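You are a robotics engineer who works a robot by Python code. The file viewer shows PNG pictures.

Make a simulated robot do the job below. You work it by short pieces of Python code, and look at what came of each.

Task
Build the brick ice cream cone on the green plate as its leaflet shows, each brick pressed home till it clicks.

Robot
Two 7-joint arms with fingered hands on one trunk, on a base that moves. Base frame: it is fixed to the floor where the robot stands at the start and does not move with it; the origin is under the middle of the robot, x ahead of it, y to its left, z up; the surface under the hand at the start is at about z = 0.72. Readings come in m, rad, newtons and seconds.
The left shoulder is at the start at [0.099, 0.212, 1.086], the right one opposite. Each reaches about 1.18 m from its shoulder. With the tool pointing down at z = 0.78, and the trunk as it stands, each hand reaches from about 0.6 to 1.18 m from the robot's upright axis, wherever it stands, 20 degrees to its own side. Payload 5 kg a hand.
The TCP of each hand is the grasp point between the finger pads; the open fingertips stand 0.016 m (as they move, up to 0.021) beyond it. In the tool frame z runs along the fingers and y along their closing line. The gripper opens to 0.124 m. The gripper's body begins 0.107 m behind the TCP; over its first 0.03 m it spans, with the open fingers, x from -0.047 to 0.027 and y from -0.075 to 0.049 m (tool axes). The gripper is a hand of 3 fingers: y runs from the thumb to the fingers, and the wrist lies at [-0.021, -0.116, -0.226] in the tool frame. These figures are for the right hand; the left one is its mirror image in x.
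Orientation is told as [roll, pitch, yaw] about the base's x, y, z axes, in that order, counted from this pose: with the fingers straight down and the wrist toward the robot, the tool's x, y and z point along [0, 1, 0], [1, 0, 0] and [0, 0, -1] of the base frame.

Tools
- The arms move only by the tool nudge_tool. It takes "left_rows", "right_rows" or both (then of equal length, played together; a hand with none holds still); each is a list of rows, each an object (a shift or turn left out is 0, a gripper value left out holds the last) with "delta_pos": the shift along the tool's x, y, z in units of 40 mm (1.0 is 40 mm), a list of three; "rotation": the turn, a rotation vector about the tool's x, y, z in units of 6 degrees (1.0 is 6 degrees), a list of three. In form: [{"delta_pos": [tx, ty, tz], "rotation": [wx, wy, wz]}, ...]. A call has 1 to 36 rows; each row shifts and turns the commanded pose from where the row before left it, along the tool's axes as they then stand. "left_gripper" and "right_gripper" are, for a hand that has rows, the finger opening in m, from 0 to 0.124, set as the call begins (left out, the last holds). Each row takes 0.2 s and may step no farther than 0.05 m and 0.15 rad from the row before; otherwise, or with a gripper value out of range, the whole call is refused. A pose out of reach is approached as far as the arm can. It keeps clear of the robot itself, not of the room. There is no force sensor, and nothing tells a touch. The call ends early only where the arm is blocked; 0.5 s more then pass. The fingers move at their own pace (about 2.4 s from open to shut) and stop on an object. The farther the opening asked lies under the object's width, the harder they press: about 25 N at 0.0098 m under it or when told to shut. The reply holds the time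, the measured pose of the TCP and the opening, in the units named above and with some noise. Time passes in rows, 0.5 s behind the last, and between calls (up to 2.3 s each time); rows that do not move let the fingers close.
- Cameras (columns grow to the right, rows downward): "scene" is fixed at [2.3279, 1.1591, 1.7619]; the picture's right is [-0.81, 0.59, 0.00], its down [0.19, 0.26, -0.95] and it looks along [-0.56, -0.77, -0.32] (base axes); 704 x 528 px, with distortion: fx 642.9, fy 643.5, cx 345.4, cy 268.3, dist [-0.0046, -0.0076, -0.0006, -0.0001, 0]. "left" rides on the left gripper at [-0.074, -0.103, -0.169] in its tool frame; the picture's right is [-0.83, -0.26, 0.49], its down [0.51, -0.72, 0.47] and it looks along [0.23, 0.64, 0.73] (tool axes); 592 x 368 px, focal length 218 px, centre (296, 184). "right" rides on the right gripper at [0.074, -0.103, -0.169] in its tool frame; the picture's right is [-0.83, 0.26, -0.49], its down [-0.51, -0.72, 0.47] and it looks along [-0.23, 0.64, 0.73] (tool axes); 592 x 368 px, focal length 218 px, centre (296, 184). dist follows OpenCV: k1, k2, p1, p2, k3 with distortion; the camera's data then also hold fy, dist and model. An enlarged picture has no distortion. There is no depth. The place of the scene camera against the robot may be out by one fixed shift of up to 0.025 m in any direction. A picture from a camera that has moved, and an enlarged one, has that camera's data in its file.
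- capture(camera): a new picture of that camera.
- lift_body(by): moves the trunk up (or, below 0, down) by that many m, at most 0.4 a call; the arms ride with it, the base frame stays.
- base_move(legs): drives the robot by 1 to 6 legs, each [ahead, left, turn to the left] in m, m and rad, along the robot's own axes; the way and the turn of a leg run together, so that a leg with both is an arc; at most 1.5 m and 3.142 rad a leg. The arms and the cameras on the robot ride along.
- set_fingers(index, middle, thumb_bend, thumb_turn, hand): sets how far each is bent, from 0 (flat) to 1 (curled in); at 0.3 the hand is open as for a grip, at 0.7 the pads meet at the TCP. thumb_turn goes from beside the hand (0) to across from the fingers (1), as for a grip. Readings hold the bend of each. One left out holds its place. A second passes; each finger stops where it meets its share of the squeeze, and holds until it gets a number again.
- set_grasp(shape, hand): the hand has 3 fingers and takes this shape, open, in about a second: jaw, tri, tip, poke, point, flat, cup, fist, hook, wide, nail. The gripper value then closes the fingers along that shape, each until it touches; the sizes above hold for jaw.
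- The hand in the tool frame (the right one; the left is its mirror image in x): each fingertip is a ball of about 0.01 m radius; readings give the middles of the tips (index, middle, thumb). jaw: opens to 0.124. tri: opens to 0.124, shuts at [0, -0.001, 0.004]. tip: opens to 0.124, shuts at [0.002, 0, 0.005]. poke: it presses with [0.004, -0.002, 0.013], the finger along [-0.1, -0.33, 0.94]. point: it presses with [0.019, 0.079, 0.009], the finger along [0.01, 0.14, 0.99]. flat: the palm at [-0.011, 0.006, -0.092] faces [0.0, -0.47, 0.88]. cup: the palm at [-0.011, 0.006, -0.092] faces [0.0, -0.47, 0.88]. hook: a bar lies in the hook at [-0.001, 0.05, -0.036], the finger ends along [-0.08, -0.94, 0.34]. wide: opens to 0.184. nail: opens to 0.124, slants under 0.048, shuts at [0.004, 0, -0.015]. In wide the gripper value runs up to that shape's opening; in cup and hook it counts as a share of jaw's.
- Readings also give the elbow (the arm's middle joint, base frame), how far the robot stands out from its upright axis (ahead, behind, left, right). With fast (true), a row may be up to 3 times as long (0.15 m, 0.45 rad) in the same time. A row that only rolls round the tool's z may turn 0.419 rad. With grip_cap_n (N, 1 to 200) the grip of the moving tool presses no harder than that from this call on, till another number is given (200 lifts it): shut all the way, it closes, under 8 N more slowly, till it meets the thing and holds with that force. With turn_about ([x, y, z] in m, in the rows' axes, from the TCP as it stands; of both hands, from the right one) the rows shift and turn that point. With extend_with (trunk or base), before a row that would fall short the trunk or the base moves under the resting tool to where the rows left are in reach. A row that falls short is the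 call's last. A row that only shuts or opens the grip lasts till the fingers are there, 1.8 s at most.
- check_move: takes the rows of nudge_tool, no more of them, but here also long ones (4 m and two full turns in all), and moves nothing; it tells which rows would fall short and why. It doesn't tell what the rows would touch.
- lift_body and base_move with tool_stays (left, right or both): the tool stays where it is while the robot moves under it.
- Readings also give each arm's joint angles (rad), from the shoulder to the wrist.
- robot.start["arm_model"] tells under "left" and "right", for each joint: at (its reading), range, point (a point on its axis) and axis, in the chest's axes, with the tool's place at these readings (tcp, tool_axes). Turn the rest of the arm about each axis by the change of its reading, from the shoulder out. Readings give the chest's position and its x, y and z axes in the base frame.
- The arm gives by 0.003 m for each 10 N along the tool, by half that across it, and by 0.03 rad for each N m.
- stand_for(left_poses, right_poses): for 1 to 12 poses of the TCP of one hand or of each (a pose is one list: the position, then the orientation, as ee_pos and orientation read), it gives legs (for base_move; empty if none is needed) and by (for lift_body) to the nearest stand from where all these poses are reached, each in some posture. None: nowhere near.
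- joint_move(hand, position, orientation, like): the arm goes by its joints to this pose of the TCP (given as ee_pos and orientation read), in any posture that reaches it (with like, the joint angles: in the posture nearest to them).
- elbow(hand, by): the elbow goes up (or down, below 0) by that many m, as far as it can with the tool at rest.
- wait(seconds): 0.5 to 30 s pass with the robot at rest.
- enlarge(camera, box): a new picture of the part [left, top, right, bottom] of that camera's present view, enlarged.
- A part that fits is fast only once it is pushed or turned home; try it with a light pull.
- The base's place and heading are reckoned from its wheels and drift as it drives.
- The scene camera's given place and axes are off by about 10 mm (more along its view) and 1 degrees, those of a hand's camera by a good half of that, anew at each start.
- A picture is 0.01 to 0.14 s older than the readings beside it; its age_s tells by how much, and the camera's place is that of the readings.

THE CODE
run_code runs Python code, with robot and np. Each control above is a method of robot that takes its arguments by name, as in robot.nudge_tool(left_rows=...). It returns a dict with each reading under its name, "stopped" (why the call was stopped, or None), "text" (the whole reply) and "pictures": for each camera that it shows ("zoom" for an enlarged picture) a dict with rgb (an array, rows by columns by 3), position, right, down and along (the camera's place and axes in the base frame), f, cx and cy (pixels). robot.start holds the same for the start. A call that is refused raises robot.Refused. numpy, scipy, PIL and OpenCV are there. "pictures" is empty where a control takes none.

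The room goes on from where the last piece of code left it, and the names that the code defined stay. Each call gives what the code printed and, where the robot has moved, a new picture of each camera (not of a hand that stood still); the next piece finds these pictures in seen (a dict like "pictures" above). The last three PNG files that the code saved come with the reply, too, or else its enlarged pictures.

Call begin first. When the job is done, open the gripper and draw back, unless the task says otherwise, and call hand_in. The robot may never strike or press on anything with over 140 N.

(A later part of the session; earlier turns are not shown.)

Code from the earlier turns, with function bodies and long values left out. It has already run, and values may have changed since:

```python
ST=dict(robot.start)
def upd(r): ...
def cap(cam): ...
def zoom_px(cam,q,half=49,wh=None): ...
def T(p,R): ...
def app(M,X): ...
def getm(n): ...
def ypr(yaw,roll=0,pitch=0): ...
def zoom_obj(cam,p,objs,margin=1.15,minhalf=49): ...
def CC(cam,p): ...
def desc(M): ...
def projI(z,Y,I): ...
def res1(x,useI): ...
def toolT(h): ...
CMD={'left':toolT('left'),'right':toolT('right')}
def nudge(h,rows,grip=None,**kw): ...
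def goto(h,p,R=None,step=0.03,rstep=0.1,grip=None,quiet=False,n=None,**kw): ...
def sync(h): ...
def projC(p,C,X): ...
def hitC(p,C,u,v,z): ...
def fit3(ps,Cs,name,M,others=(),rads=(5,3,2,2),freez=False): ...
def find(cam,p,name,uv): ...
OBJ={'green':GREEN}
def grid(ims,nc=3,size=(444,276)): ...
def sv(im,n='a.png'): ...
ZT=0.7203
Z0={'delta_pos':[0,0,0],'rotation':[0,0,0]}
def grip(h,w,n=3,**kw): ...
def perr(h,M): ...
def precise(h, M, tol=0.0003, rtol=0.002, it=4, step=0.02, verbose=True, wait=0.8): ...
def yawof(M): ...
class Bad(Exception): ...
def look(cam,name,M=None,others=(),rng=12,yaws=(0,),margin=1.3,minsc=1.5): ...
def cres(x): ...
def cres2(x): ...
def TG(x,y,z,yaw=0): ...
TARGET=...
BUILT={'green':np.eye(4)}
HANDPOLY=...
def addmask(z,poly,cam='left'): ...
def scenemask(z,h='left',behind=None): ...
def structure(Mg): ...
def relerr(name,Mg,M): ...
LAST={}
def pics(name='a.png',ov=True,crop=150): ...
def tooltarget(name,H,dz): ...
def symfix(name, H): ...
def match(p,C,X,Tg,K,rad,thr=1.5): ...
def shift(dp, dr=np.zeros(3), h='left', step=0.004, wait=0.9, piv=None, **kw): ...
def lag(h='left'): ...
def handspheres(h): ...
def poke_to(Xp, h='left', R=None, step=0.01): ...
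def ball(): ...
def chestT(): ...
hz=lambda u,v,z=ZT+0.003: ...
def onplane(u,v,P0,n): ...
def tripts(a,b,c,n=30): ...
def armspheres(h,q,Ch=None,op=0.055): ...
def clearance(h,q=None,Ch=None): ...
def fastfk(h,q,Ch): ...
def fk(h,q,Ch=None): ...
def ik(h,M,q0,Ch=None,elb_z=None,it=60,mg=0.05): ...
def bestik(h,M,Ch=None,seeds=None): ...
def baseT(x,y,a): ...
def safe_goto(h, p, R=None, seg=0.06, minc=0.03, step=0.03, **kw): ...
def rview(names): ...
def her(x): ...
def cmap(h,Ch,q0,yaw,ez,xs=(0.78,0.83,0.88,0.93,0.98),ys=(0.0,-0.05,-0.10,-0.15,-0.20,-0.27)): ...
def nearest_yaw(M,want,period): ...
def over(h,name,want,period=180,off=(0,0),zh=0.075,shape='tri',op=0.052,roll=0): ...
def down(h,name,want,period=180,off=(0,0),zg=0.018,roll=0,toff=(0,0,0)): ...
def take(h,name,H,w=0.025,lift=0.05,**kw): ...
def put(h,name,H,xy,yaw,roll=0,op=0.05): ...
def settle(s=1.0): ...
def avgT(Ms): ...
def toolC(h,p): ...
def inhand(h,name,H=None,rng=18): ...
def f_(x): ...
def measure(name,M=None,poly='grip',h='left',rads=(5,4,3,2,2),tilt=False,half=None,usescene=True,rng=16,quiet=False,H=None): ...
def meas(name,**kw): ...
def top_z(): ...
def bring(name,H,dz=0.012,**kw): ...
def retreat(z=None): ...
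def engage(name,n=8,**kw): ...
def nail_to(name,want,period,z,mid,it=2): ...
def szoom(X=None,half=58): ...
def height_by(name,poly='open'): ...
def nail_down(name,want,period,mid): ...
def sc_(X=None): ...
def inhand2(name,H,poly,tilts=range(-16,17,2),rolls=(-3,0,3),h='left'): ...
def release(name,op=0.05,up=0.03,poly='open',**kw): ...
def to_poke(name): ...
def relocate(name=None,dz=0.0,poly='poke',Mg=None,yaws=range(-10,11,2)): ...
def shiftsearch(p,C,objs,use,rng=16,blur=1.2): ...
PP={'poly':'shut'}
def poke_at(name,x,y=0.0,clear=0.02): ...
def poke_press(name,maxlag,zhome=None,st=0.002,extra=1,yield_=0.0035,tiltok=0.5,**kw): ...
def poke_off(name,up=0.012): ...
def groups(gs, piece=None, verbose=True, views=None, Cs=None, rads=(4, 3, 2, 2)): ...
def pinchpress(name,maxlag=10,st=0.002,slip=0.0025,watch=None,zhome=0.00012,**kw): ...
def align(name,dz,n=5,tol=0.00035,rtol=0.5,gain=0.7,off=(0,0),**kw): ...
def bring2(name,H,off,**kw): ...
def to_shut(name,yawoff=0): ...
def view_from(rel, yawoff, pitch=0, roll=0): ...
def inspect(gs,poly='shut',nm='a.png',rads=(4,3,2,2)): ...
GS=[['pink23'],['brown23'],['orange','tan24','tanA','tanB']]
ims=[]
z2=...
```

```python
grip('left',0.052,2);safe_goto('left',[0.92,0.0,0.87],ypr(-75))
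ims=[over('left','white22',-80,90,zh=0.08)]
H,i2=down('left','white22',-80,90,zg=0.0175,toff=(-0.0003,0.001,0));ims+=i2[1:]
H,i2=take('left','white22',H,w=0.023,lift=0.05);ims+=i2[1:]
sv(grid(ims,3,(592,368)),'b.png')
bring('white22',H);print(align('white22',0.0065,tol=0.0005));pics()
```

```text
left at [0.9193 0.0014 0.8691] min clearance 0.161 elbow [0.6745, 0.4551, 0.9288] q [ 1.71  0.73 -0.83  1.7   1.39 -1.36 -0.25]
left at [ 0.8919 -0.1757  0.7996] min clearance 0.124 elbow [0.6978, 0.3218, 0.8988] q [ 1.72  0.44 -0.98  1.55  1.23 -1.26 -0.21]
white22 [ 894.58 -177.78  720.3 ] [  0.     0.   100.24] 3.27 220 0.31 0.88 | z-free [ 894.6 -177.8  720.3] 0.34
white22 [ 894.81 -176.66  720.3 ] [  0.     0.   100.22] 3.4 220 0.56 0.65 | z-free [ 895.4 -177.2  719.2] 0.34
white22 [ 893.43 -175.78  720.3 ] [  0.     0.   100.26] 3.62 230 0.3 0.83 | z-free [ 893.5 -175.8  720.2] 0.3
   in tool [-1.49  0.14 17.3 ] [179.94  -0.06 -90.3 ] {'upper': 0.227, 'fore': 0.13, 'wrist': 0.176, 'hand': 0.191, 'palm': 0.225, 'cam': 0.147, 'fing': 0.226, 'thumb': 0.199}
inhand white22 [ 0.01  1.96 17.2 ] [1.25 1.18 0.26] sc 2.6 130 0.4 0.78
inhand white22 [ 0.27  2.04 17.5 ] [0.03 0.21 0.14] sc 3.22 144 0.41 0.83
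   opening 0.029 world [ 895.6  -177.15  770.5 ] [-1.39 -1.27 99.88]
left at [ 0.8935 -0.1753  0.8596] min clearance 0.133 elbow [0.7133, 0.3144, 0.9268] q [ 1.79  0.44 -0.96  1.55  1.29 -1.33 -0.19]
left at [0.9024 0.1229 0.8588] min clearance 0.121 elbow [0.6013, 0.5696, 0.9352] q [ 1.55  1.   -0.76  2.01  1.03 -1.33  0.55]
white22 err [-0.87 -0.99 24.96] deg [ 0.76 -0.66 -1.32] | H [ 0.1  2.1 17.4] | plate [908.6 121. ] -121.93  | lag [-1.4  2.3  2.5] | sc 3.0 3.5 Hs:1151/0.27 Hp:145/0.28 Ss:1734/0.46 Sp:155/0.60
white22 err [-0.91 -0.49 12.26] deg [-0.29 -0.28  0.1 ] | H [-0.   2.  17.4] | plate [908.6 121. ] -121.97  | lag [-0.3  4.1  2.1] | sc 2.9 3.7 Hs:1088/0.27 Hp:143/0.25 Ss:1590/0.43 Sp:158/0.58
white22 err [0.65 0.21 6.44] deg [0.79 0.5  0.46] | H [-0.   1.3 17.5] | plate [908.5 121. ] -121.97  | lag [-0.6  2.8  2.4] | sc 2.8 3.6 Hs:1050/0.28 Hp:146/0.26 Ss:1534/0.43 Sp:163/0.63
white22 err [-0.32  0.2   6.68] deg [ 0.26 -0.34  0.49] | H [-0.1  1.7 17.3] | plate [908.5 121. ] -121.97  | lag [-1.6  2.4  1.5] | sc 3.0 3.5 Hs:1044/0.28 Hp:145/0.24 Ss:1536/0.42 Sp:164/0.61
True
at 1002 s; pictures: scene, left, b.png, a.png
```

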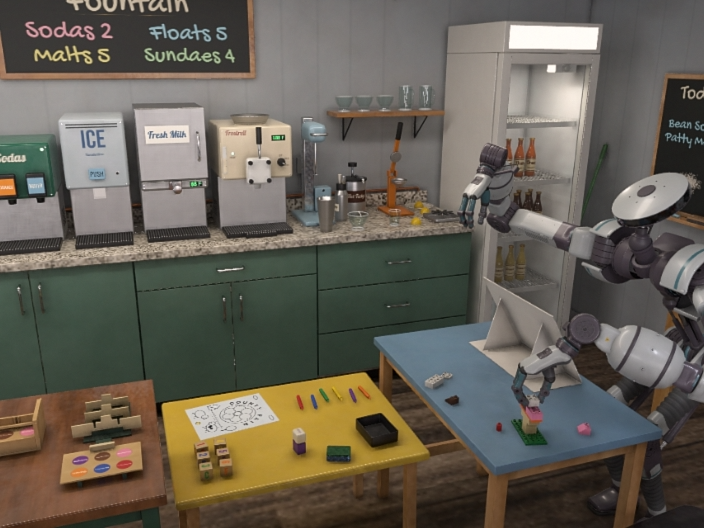

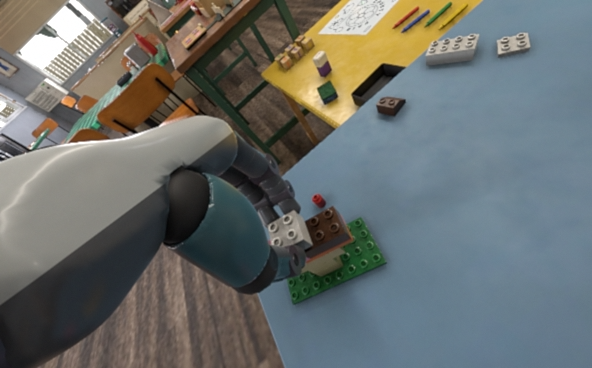

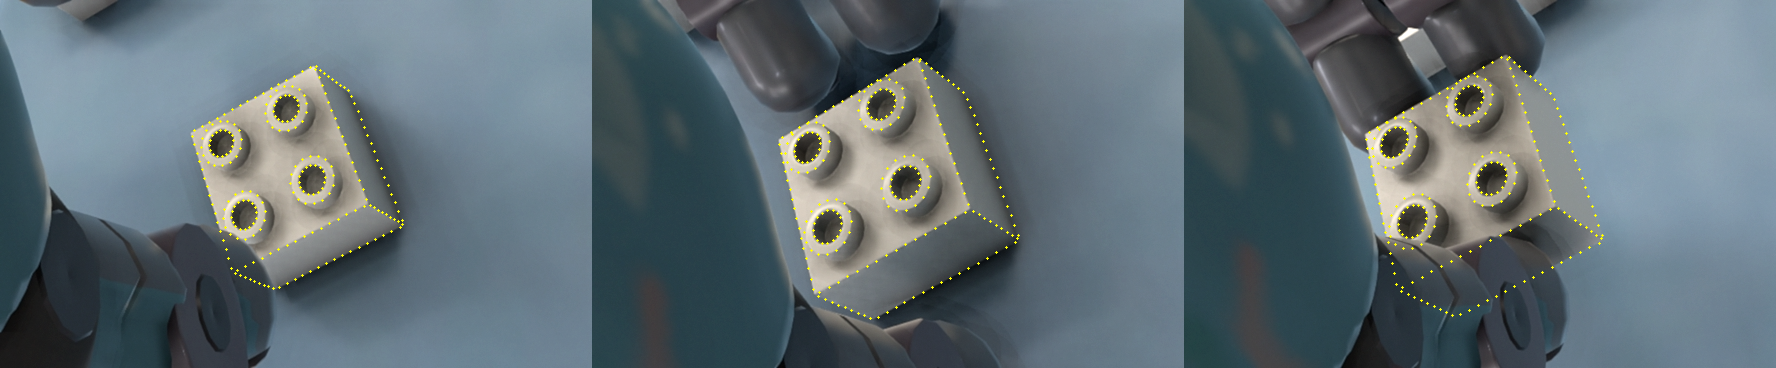

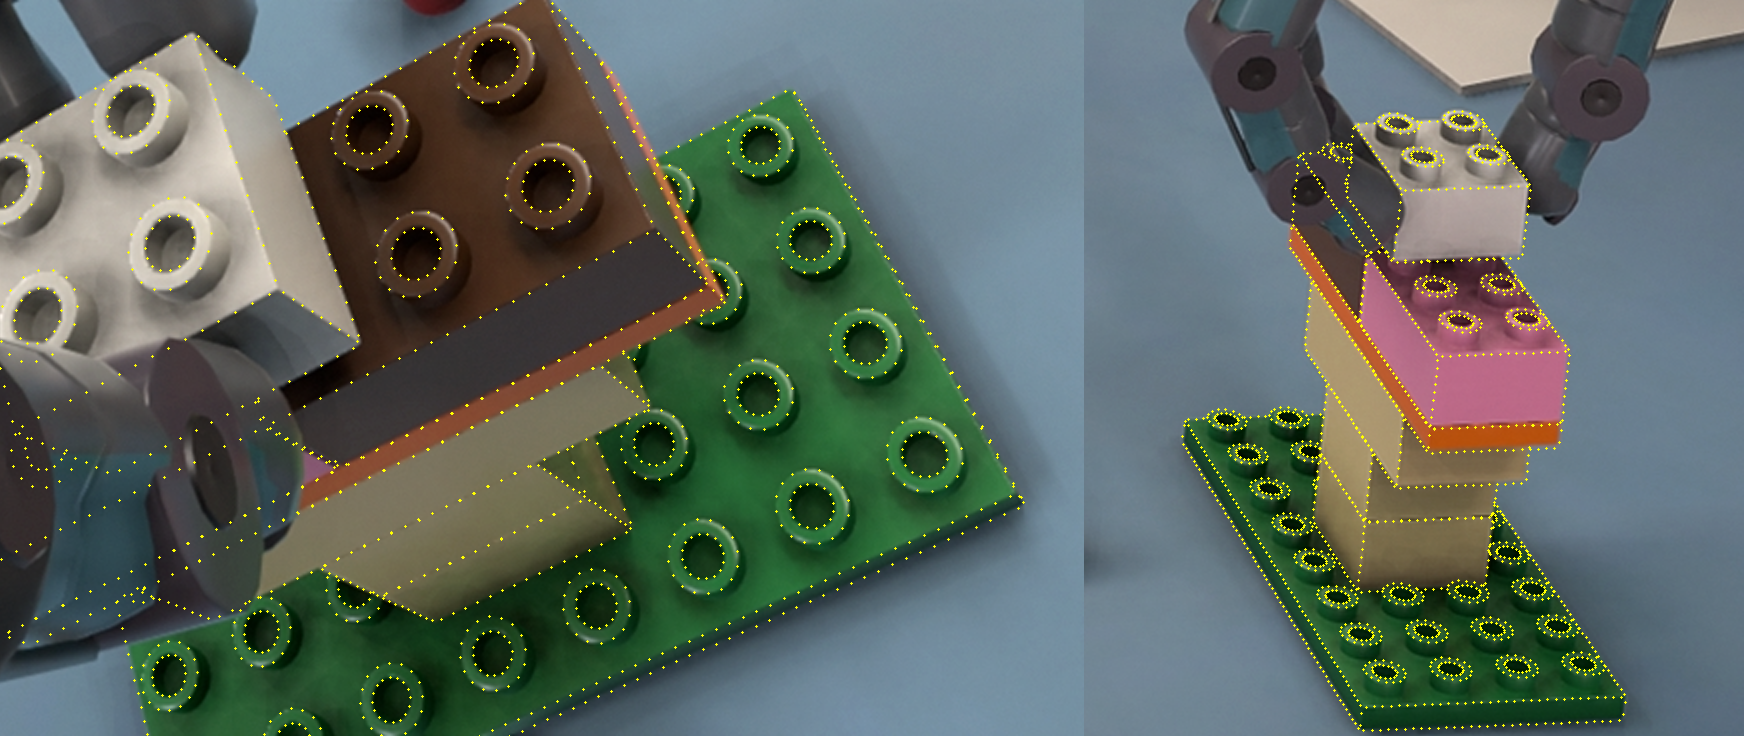

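```python
import inspect as _insp
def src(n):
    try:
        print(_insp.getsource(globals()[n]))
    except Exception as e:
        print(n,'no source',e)
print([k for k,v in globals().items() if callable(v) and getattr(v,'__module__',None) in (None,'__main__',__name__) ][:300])
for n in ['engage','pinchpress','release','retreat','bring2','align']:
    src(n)
print(TARGET.keys(), BUILT.keys())
```

```text
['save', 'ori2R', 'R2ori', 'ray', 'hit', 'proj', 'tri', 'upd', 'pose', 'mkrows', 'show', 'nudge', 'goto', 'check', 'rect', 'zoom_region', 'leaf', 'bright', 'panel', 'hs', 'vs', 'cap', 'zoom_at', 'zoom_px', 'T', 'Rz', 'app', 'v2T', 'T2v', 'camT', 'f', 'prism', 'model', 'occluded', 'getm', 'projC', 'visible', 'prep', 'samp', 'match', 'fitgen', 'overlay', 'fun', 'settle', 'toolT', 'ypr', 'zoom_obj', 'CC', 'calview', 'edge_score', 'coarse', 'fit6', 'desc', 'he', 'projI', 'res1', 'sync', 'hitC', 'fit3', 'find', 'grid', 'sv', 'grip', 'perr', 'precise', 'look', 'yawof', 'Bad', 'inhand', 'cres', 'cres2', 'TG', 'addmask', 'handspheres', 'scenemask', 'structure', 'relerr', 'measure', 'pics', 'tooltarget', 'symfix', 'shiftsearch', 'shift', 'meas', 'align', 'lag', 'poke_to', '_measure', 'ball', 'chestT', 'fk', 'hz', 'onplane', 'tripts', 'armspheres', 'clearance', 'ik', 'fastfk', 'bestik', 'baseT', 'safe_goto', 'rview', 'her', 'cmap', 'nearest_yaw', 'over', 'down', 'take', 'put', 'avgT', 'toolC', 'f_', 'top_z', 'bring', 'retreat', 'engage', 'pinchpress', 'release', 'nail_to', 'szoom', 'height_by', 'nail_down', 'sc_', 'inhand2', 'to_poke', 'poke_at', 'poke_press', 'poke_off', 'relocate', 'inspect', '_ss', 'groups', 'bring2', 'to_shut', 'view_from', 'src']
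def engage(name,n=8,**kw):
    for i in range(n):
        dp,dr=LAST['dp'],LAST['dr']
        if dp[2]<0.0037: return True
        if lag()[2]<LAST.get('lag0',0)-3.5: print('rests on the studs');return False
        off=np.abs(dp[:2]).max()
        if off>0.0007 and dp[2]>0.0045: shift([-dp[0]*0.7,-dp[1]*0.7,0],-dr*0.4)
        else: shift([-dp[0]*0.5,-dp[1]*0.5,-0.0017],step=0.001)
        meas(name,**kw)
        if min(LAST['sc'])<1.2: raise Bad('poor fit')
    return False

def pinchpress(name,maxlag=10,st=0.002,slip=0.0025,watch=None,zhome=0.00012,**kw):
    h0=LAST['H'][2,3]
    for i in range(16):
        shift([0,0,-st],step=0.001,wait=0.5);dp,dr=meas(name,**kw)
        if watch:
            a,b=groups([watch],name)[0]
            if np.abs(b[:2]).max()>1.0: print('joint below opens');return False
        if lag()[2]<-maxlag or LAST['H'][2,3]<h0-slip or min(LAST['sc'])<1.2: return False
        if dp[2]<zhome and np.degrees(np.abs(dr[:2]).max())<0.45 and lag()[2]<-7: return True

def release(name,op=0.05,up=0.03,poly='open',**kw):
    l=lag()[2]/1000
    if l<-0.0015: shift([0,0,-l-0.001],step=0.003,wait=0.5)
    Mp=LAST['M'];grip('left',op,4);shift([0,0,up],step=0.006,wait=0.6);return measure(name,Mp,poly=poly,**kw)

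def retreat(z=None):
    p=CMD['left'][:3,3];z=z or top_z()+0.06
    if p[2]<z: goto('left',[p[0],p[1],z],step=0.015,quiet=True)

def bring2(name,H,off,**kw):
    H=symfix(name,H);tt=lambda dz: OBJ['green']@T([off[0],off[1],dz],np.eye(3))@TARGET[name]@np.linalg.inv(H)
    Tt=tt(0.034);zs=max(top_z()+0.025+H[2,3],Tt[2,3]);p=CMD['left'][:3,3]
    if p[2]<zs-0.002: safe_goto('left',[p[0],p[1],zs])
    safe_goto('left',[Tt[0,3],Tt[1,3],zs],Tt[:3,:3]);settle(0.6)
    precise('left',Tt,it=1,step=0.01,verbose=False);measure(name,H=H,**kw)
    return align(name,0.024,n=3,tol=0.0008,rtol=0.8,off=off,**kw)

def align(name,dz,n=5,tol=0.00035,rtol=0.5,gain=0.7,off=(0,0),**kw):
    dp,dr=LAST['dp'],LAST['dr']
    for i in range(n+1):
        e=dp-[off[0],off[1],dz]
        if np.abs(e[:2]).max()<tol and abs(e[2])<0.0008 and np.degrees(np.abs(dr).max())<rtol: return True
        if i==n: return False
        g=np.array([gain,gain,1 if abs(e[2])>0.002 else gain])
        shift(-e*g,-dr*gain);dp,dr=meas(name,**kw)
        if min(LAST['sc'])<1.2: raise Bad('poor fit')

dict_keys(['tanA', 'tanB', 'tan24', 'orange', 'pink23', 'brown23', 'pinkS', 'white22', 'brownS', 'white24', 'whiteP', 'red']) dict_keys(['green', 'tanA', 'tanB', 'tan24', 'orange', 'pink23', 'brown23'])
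at 1002 s; pictures: none, as the robot has not moved
```

```python
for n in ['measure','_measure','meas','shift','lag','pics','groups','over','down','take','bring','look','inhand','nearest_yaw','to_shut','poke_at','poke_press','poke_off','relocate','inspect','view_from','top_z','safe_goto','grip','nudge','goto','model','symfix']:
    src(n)
dp,dr=meas('white22')
```

```text
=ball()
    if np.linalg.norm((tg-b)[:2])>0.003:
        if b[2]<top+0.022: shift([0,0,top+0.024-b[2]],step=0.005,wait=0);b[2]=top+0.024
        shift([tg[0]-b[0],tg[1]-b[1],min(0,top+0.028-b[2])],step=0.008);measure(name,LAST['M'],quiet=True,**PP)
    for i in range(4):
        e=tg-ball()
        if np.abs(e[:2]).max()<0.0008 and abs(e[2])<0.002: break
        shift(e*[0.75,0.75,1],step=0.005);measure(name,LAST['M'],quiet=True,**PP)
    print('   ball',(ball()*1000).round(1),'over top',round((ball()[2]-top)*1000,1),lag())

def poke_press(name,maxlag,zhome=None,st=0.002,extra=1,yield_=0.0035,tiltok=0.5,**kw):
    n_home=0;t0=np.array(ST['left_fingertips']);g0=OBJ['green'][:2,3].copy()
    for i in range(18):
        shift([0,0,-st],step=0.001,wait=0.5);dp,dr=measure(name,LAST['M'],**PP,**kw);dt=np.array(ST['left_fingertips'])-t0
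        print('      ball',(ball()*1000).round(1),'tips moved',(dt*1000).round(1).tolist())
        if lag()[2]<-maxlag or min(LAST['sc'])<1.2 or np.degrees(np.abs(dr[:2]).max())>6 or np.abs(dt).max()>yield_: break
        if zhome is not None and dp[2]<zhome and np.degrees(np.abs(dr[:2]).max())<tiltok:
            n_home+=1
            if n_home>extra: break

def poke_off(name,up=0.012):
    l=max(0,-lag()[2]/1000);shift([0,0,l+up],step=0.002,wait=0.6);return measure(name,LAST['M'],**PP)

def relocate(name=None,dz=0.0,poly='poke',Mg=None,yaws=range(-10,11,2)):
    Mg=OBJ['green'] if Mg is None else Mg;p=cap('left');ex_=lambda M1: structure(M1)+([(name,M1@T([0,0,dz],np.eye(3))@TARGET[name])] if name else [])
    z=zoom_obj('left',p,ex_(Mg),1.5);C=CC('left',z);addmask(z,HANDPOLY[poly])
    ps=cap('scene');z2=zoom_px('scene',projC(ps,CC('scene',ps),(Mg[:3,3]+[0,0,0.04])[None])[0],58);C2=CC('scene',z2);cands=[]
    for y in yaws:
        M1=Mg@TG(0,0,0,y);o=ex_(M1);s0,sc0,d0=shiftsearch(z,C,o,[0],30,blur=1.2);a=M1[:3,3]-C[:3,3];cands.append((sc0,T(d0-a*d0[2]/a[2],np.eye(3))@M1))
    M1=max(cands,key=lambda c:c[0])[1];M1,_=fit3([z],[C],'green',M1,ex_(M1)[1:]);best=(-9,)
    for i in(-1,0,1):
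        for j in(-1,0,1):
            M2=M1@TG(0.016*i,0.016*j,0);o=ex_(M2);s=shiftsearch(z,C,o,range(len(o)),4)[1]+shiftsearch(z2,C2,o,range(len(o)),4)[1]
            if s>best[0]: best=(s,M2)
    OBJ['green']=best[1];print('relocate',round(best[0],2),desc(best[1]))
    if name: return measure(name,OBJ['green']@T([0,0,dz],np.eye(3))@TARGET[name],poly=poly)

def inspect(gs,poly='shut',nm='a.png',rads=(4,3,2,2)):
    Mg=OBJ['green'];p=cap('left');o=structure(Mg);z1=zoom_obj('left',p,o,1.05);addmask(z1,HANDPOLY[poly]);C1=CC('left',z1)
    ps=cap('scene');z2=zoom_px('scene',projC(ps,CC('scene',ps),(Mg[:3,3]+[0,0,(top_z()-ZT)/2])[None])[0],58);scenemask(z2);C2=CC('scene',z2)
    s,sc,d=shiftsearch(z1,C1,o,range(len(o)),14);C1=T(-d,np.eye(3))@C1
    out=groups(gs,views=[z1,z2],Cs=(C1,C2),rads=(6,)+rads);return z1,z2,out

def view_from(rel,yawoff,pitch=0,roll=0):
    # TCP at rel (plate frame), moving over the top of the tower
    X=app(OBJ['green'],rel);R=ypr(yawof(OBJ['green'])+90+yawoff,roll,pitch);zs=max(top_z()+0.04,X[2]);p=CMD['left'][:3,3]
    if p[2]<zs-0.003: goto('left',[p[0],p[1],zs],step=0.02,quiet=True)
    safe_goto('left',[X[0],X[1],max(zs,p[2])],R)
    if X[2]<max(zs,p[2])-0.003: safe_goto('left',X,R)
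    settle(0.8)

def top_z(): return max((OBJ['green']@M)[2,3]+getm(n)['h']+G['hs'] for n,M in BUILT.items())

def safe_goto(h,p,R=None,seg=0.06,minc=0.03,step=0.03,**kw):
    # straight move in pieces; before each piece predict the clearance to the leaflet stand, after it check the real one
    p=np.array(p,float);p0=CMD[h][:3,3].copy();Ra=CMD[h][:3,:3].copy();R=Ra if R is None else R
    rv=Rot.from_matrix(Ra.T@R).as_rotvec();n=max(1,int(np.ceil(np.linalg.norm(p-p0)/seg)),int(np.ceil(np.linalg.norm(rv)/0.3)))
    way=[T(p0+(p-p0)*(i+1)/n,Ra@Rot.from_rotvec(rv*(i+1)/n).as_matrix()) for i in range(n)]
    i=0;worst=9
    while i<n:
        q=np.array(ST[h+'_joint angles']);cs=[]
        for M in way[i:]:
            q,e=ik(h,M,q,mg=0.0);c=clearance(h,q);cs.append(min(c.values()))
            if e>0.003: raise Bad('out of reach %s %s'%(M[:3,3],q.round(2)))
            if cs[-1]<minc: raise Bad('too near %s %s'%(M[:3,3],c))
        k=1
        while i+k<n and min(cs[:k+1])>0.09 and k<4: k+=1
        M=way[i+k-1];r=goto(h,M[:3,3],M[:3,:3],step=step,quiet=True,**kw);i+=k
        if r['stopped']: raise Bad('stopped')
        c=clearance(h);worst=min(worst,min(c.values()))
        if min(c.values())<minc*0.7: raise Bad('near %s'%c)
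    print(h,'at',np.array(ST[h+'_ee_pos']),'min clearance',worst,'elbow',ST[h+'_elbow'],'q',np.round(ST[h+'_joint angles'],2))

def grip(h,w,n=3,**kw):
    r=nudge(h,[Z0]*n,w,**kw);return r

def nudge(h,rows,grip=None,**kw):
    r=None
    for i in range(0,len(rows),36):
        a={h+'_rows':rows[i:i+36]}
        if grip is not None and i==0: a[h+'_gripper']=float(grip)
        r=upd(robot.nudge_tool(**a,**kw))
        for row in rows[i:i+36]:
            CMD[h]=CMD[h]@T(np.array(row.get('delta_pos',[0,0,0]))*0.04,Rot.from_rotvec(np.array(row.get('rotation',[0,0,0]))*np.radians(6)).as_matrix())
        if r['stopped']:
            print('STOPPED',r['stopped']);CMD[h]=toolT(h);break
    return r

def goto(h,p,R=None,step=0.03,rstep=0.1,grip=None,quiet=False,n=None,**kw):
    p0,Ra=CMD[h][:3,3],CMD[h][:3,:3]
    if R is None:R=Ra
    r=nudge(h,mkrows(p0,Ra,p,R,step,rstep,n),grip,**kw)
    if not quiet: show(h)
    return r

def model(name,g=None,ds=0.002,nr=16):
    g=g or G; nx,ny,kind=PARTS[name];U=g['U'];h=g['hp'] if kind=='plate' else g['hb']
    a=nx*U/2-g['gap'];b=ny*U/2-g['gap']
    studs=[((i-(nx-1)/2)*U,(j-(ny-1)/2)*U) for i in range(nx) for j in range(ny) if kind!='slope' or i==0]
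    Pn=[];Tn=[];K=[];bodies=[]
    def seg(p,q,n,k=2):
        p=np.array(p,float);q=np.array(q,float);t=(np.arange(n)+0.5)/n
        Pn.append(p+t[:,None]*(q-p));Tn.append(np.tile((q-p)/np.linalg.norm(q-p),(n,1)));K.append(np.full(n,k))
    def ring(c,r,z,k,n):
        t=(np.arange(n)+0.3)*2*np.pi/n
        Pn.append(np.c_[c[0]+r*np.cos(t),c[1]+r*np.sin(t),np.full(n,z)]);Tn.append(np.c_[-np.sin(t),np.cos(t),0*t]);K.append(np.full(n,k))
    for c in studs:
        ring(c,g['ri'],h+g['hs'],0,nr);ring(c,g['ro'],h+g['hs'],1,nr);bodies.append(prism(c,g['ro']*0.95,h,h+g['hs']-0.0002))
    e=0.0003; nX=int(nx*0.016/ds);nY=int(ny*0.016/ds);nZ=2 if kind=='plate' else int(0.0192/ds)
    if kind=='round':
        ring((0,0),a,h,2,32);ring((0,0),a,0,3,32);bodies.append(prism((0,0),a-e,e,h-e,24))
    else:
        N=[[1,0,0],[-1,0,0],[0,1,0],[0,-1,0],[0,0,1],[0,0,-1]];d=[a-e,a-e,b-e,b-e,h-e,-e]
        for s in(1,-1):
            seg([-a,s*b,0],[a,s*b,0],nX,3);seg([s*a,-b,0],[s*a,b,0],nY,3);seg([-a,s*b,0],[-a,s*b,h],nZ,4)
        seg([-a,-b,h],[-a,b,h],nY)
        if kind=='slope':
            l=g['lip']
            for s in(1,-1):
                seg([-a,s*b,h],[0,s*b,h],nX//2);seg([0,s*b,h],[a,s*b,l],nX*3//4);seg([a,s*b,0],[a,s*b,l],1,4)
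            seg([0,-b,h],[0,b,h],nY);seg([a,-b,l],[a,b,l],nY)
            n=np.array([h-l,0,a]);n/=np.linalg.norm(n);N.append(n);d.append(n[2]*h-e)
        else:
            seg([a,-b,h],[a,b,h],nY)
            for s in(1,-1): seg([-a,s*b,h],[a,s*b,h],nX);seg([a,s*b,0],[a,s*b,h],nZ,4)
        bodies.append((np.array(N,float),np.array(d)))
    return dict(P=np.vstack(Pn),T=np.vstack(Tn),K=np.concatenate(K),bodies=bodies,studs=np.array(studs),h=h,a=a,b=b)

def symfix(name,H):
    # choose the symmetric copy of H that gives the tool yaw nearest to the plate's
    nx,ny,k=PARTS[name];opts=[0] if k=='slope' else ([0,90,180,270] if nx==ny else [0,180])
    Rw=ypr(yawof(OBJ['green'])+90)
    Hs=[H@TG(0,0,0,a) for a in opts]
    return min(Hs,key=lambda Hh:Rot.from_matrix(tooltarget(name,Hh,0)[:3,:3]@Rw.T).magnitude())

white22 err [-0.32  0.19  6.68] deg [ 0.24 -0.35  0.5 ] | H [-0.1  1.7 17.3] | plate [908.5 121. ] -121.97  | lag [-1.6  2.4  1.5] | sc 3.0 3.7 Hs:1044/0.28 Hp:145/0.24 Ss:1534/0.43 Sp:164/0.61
at 1002 s; pictures: 2091_zoom.png, 2092_zoom.png
```

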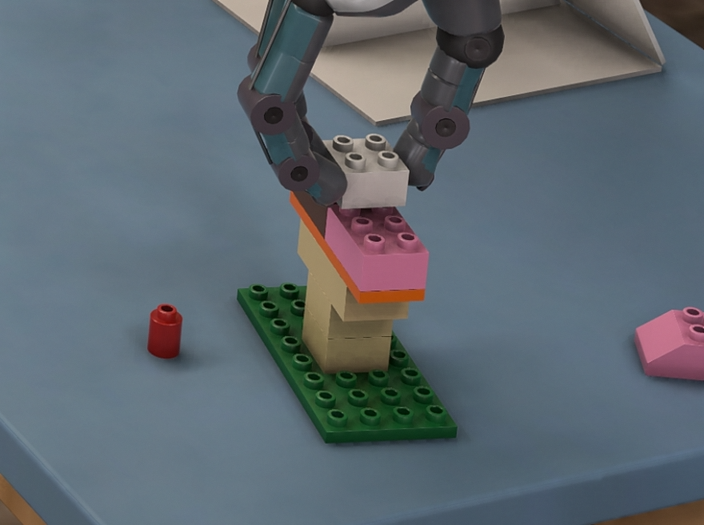

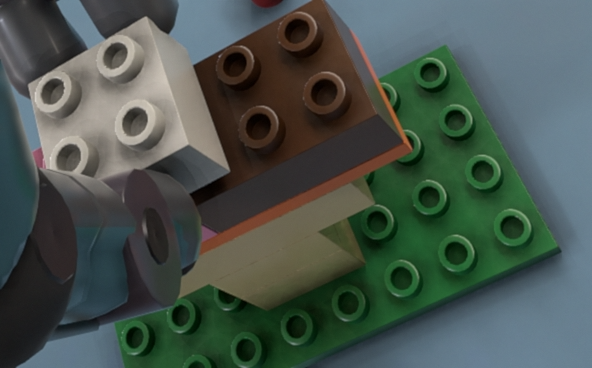

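```python
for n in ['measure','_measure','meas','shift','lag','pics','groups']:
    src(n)
LAST['lag0']=lag()[2]
ok=engage('white22');print(ok)
```

```text
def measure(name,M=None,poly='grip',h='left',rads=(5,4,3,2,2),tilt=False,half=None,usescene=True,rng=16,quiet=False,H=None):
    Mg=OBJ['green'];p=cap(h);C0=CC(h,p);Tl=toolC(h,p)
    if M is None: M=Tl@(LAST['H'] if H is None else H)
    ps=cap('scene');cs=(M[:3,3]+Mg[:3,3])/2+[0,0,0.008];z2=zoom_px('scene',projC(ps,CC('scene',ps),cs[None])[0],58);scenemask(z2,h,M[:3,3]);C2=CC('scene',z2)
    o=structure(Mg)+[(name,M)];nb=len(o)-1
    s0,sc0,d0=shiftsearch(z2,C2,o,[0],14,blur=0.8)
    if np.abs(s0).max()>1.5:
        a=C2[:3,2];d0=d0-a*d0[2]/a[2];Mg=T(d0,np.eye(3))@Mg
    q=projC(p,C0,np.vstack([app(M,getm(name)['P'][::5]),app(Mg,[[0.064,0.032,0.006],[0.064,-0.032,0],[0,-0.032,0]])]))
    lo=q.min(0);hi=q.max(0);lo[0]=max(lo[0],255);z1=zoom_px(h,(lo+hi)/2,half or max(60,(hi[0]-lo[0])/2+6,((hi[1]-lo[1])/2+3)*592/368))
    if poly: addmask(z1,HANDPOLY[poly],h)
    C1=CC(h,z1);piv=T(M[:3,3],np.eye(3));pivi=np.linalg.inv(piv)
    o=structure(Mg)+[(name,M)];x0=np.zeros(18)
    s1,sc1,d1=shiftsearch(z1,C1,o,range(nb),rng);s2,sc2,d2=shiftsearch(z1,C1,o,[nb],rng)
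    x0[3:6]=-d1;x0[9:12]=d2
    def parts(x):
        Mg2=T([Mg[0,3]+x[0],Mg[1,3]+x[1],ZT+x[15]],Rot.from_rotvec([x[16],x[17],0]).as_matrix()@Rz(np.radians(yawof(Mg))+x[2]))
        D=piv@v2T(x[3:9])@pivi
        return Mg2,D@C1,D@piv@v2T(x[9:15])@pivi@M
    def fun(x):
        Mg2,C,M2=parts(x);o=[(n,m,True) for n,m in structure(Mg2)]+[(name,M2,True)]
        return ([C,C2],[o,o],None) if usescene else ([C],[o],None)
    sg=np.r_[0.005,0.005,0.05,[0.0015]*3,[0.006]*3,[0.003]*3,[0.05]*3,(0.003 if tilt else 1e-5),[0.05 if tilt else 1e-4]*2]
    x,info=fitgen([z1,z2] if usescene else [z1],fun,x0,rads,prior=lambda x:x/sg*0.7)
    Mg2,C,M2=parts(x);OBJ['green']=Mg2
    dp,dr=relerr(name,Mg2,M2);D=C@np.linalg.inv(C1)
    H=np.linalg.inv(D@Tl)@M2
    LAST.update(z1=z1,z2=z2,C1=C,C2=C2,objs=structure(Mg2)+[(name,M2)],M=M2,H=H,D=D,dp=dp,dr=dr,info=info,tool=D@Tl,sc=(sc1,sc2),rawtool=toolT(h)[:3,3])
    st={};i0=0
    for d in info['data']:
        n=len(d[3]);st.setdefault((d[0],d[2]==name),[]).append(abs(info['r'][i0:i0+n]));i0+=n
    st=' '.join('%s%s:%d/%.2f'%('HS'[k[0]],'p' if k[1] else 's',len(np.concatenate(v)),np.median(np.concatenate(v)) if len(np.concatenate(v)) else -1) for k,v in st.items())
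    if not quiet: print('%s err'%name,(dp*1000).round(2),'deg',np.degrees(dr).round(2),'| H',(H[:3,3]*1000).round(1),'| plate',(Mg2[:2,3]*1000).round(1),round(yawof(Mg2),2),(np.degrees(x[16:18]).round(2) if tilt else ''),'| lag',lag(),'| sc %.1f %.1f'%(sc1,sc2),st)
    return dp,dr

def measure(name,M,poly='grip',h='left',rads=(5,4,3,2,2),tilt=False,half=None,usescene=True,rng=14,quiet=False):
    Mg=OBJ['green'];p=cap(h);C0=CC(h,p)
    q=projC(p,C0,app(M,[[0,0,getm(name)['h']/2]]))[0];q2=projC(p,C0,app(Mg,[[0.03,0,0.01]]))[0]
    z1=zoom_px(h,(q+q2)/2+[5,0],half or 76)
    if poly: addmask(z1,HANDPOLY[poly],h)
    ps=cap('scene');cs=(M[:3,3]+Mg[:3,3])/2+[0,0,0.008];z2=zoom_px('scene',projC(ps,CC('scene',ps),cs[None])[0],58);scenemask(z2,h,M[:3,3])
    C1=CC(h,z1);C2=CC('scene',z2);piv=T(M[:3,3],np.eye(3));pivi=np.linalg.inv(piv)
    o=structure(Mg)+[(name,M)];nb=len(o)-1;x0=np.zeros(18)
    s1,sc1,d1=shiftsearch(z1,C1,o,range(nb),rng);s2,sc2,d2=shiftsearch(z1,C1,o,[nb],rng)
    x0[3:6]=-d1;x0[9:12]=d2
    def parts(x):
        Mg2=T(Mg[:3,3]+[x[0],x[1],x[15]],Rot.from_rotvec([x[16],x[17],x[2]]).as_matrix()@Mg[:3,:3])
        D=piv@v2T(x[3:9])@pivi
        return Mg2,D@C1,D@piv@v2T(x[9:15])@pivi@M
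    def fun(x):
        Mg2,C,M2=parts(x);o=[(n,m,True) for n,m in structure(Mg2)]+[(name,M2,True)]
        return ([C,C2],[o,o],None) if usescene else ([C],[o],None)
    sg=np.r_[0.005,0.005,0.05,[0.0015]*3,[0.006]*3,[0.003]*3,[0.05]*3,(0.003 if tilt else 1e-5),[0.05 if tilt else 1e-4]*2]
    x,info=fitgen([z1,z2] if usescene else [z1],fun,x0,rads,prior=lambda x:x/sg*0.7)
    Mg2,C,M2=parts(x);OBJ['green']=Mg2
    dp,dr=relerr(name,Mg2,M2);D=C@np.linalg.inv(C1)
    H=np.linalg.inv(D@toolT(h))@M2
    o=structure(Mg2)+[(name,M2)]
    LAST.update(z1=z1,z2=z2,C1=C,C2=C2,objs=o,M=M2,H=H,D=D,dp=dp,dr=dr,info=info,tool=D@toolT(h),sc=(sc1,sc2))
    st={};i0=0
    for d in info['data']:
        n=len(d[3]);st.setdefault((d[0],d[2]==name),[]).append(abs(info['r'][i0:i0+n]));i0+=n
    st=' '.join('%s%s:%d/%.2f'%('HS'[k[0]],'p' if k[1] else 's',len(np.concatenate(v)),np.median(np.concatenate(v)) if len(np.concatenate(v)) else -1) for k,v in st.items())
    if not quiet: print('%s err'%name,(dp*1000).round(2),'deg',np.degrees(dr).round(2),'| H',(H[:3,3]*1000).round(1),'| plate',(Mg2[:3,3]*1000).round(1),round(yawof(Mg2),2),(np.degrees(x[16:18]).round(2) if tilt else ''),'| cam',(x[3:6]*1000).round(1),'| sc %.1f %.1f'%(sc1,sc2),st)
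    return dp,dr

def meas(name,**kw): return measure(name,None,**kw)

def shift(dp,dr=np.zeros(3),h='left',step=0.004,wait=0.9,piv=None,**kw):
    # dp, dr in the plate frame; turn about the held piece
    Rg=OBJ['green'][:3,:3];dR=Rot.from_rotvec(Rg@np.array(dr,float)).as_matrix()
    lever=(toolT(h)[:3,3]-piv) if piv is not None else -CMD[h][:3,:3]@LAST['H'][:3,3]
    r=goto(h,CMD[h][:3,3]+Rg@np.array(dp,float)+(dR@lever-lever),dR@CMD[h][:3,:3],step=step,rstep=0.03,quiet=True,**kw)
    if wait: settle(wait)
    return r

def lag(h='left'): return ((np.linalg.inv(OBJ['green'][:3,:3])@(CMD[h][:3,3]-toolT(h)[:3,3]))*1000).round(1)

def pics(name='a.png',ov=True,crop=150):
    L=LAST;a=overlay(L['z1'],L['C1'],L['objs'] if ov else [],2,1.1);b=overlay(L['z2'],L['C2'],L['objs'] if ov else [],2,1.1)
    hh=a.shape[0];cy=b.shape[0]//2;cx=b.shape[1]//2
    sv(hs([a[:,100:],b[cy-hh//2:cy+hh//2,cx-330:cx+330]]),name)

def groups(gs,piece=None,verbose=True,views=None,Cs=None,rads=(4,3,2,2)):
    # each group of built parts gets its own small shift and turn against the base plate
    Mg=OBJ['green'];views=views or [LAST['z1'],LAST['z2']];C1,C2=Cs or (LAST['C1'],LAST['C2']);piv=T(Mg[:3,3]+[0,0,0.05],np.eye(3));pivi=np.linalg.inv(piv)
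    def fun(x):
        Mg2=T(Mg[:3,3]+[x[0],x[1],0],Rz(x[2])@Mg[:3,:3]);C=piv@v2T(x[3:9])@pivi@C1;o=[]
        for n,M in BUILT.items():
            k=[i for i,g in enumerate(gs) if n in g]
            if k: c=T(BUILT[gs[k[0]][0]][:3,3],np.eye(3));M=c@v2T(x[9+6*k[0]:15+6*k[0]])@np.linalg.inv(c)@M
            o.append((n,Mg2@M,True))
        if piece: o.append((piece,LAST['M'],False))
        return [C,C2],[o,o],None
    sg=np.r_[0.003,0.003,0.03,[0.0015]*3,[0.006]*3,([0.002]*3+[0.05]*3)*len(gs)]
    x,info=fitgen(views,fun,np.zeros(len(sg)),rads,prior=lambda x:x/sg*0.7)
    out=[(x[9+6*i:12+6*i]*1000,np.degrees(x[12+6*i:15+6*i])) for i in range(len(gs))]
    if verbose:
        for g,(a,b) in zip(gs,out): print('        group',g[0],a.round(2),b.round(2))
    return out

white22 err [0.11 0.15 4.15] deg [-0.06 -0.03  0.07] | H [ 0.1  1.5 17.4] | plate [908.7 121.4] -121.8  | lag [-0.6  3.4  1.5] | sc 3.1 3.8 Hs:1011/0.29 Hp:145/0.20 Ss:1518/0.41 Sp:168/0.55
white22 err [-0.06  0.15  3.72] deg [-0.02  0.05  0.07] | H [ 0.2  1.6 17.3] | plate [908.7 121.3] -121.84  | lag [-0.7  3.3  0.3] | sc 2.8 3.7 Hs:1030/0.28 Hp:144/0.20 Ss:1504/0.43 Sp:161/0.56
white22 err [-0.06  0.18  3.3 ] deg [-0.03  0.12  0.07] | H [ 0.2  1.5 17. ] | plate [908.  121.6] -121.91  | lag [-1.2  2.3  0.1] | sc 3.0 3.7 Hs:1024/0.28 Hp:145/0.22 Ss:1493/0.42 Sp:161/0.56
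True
at 1006 s; pictures: scene, left, 2104_zoom.png, 2109_zoom.png, 2110_zoom.png
```

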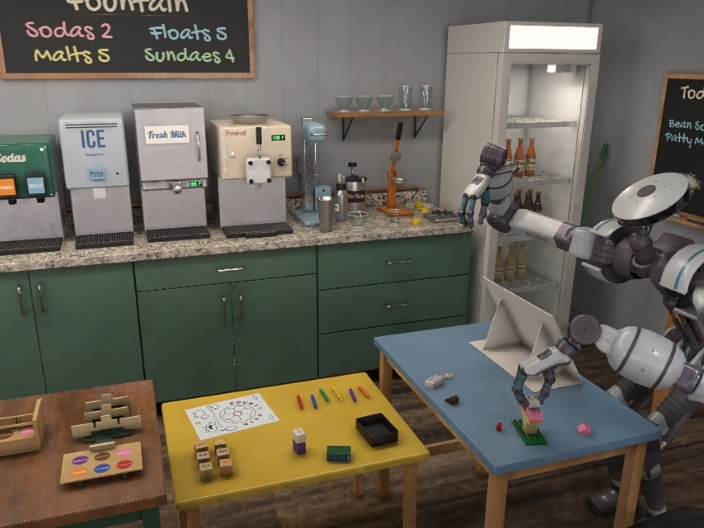

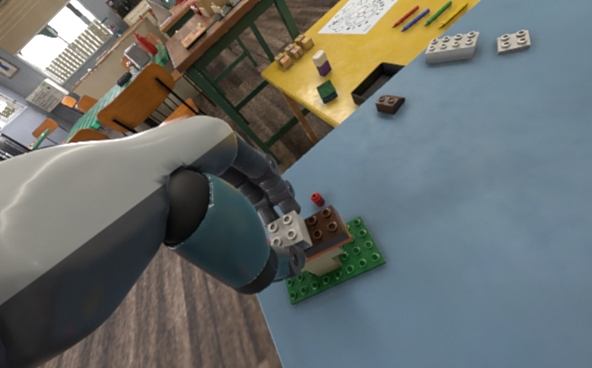

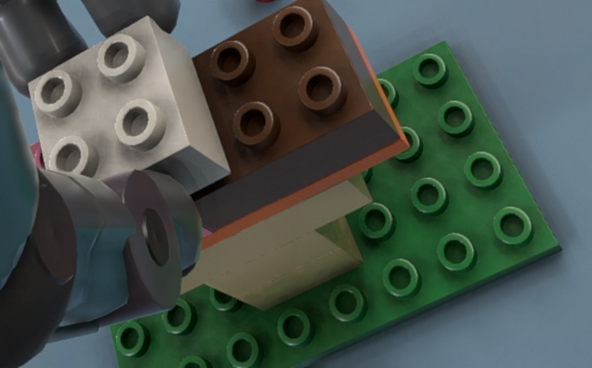

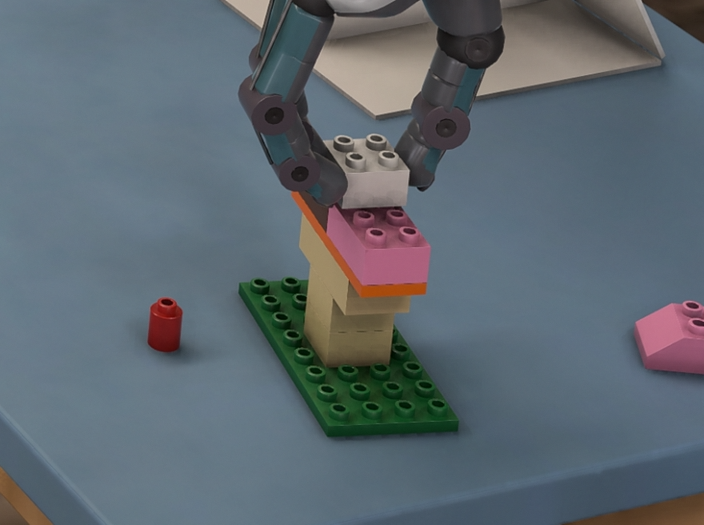

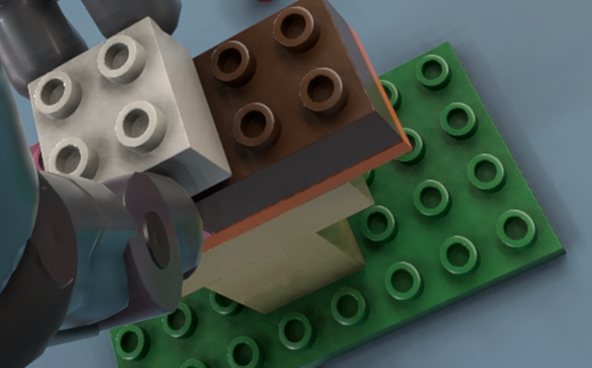

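```python
ok=pinchpress('white22',maxlag=11);print(ok);pics(ov=False)
```

```text
white22 err [-0.05  0.17  3.13] deg [-0.07  0.18  0.  ] | H [ 0.3  1.5 16.9] | plate [908.  121.6] -121.91  | lag [-1.3  2.4 -1.5] | sc 3.0 3.7 Hs:1032/0.28 Hp:141/0.19 Ss:1502/0.43 Sp:165/0.55
white22 err [-0.09  0.22  2.71] deg [-0.17  0.4   0.01] | H [ 0.4  1.2 16.6] | plate [908.1 121.6] -121.91  | lag [-0.7  2.8 -3.1] | sc 2.9 3.7 Hs:1014/0.29 Hp:143/0.20 Ss:1479/0.39 Sp:161/0.62
white22 err [-0.09  0.18  1.14] deg [-0.03  0.48 -0.03] | H [ 0.4  1.4 16.6] | plate [908.  121.5] -121.91  | lag [-1.   2.7 -2.7] | sc 2.8 3.7 Hs:1007/0.29 Hp:141/0.19 Ss:1465/0.41 Sp:158/0.57
white22 err [-0.07  0.2   0.03] deg [0.33 0.27 0.  ] | H [ 0.3  1.4 16.4] | plate [908.  121.5] -121.91  | lag [-1.   3.1 -4.3] | sc 3.0 3.7 Hs:998/0.27 Hp:140/0.18 Ss:1473/0.40 Sp:151/0.55
white22 err [-0.1   0.22 -0.  ] deg [ 0.42  0.29 -0.08] | H [ 0.4  1.4 16.2] | plate [908.1 121.5] -121.91  | lag [-1.   3.1 -6. ] | sc 3.0 3.7 Hs:1002/0.28 Hp:140/0.17 Ss:1472/0.41 Sp:154/0.57
white22 err [-0.1   0.21 -0.01] deg [ 0.33  0.25 -0.04] | H [ 0.4  1.4 15.8] | plate [908.1 121.5] -121.92  | lag [-1.4  3.3 -7.3] | sc 2.5 3.8 Hs:1002/0.27 Hp:137/0.20 Ss:1467/0.41 Sp:153/0.51
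True
at 1013 s; pictures: scene, left, a.png
```

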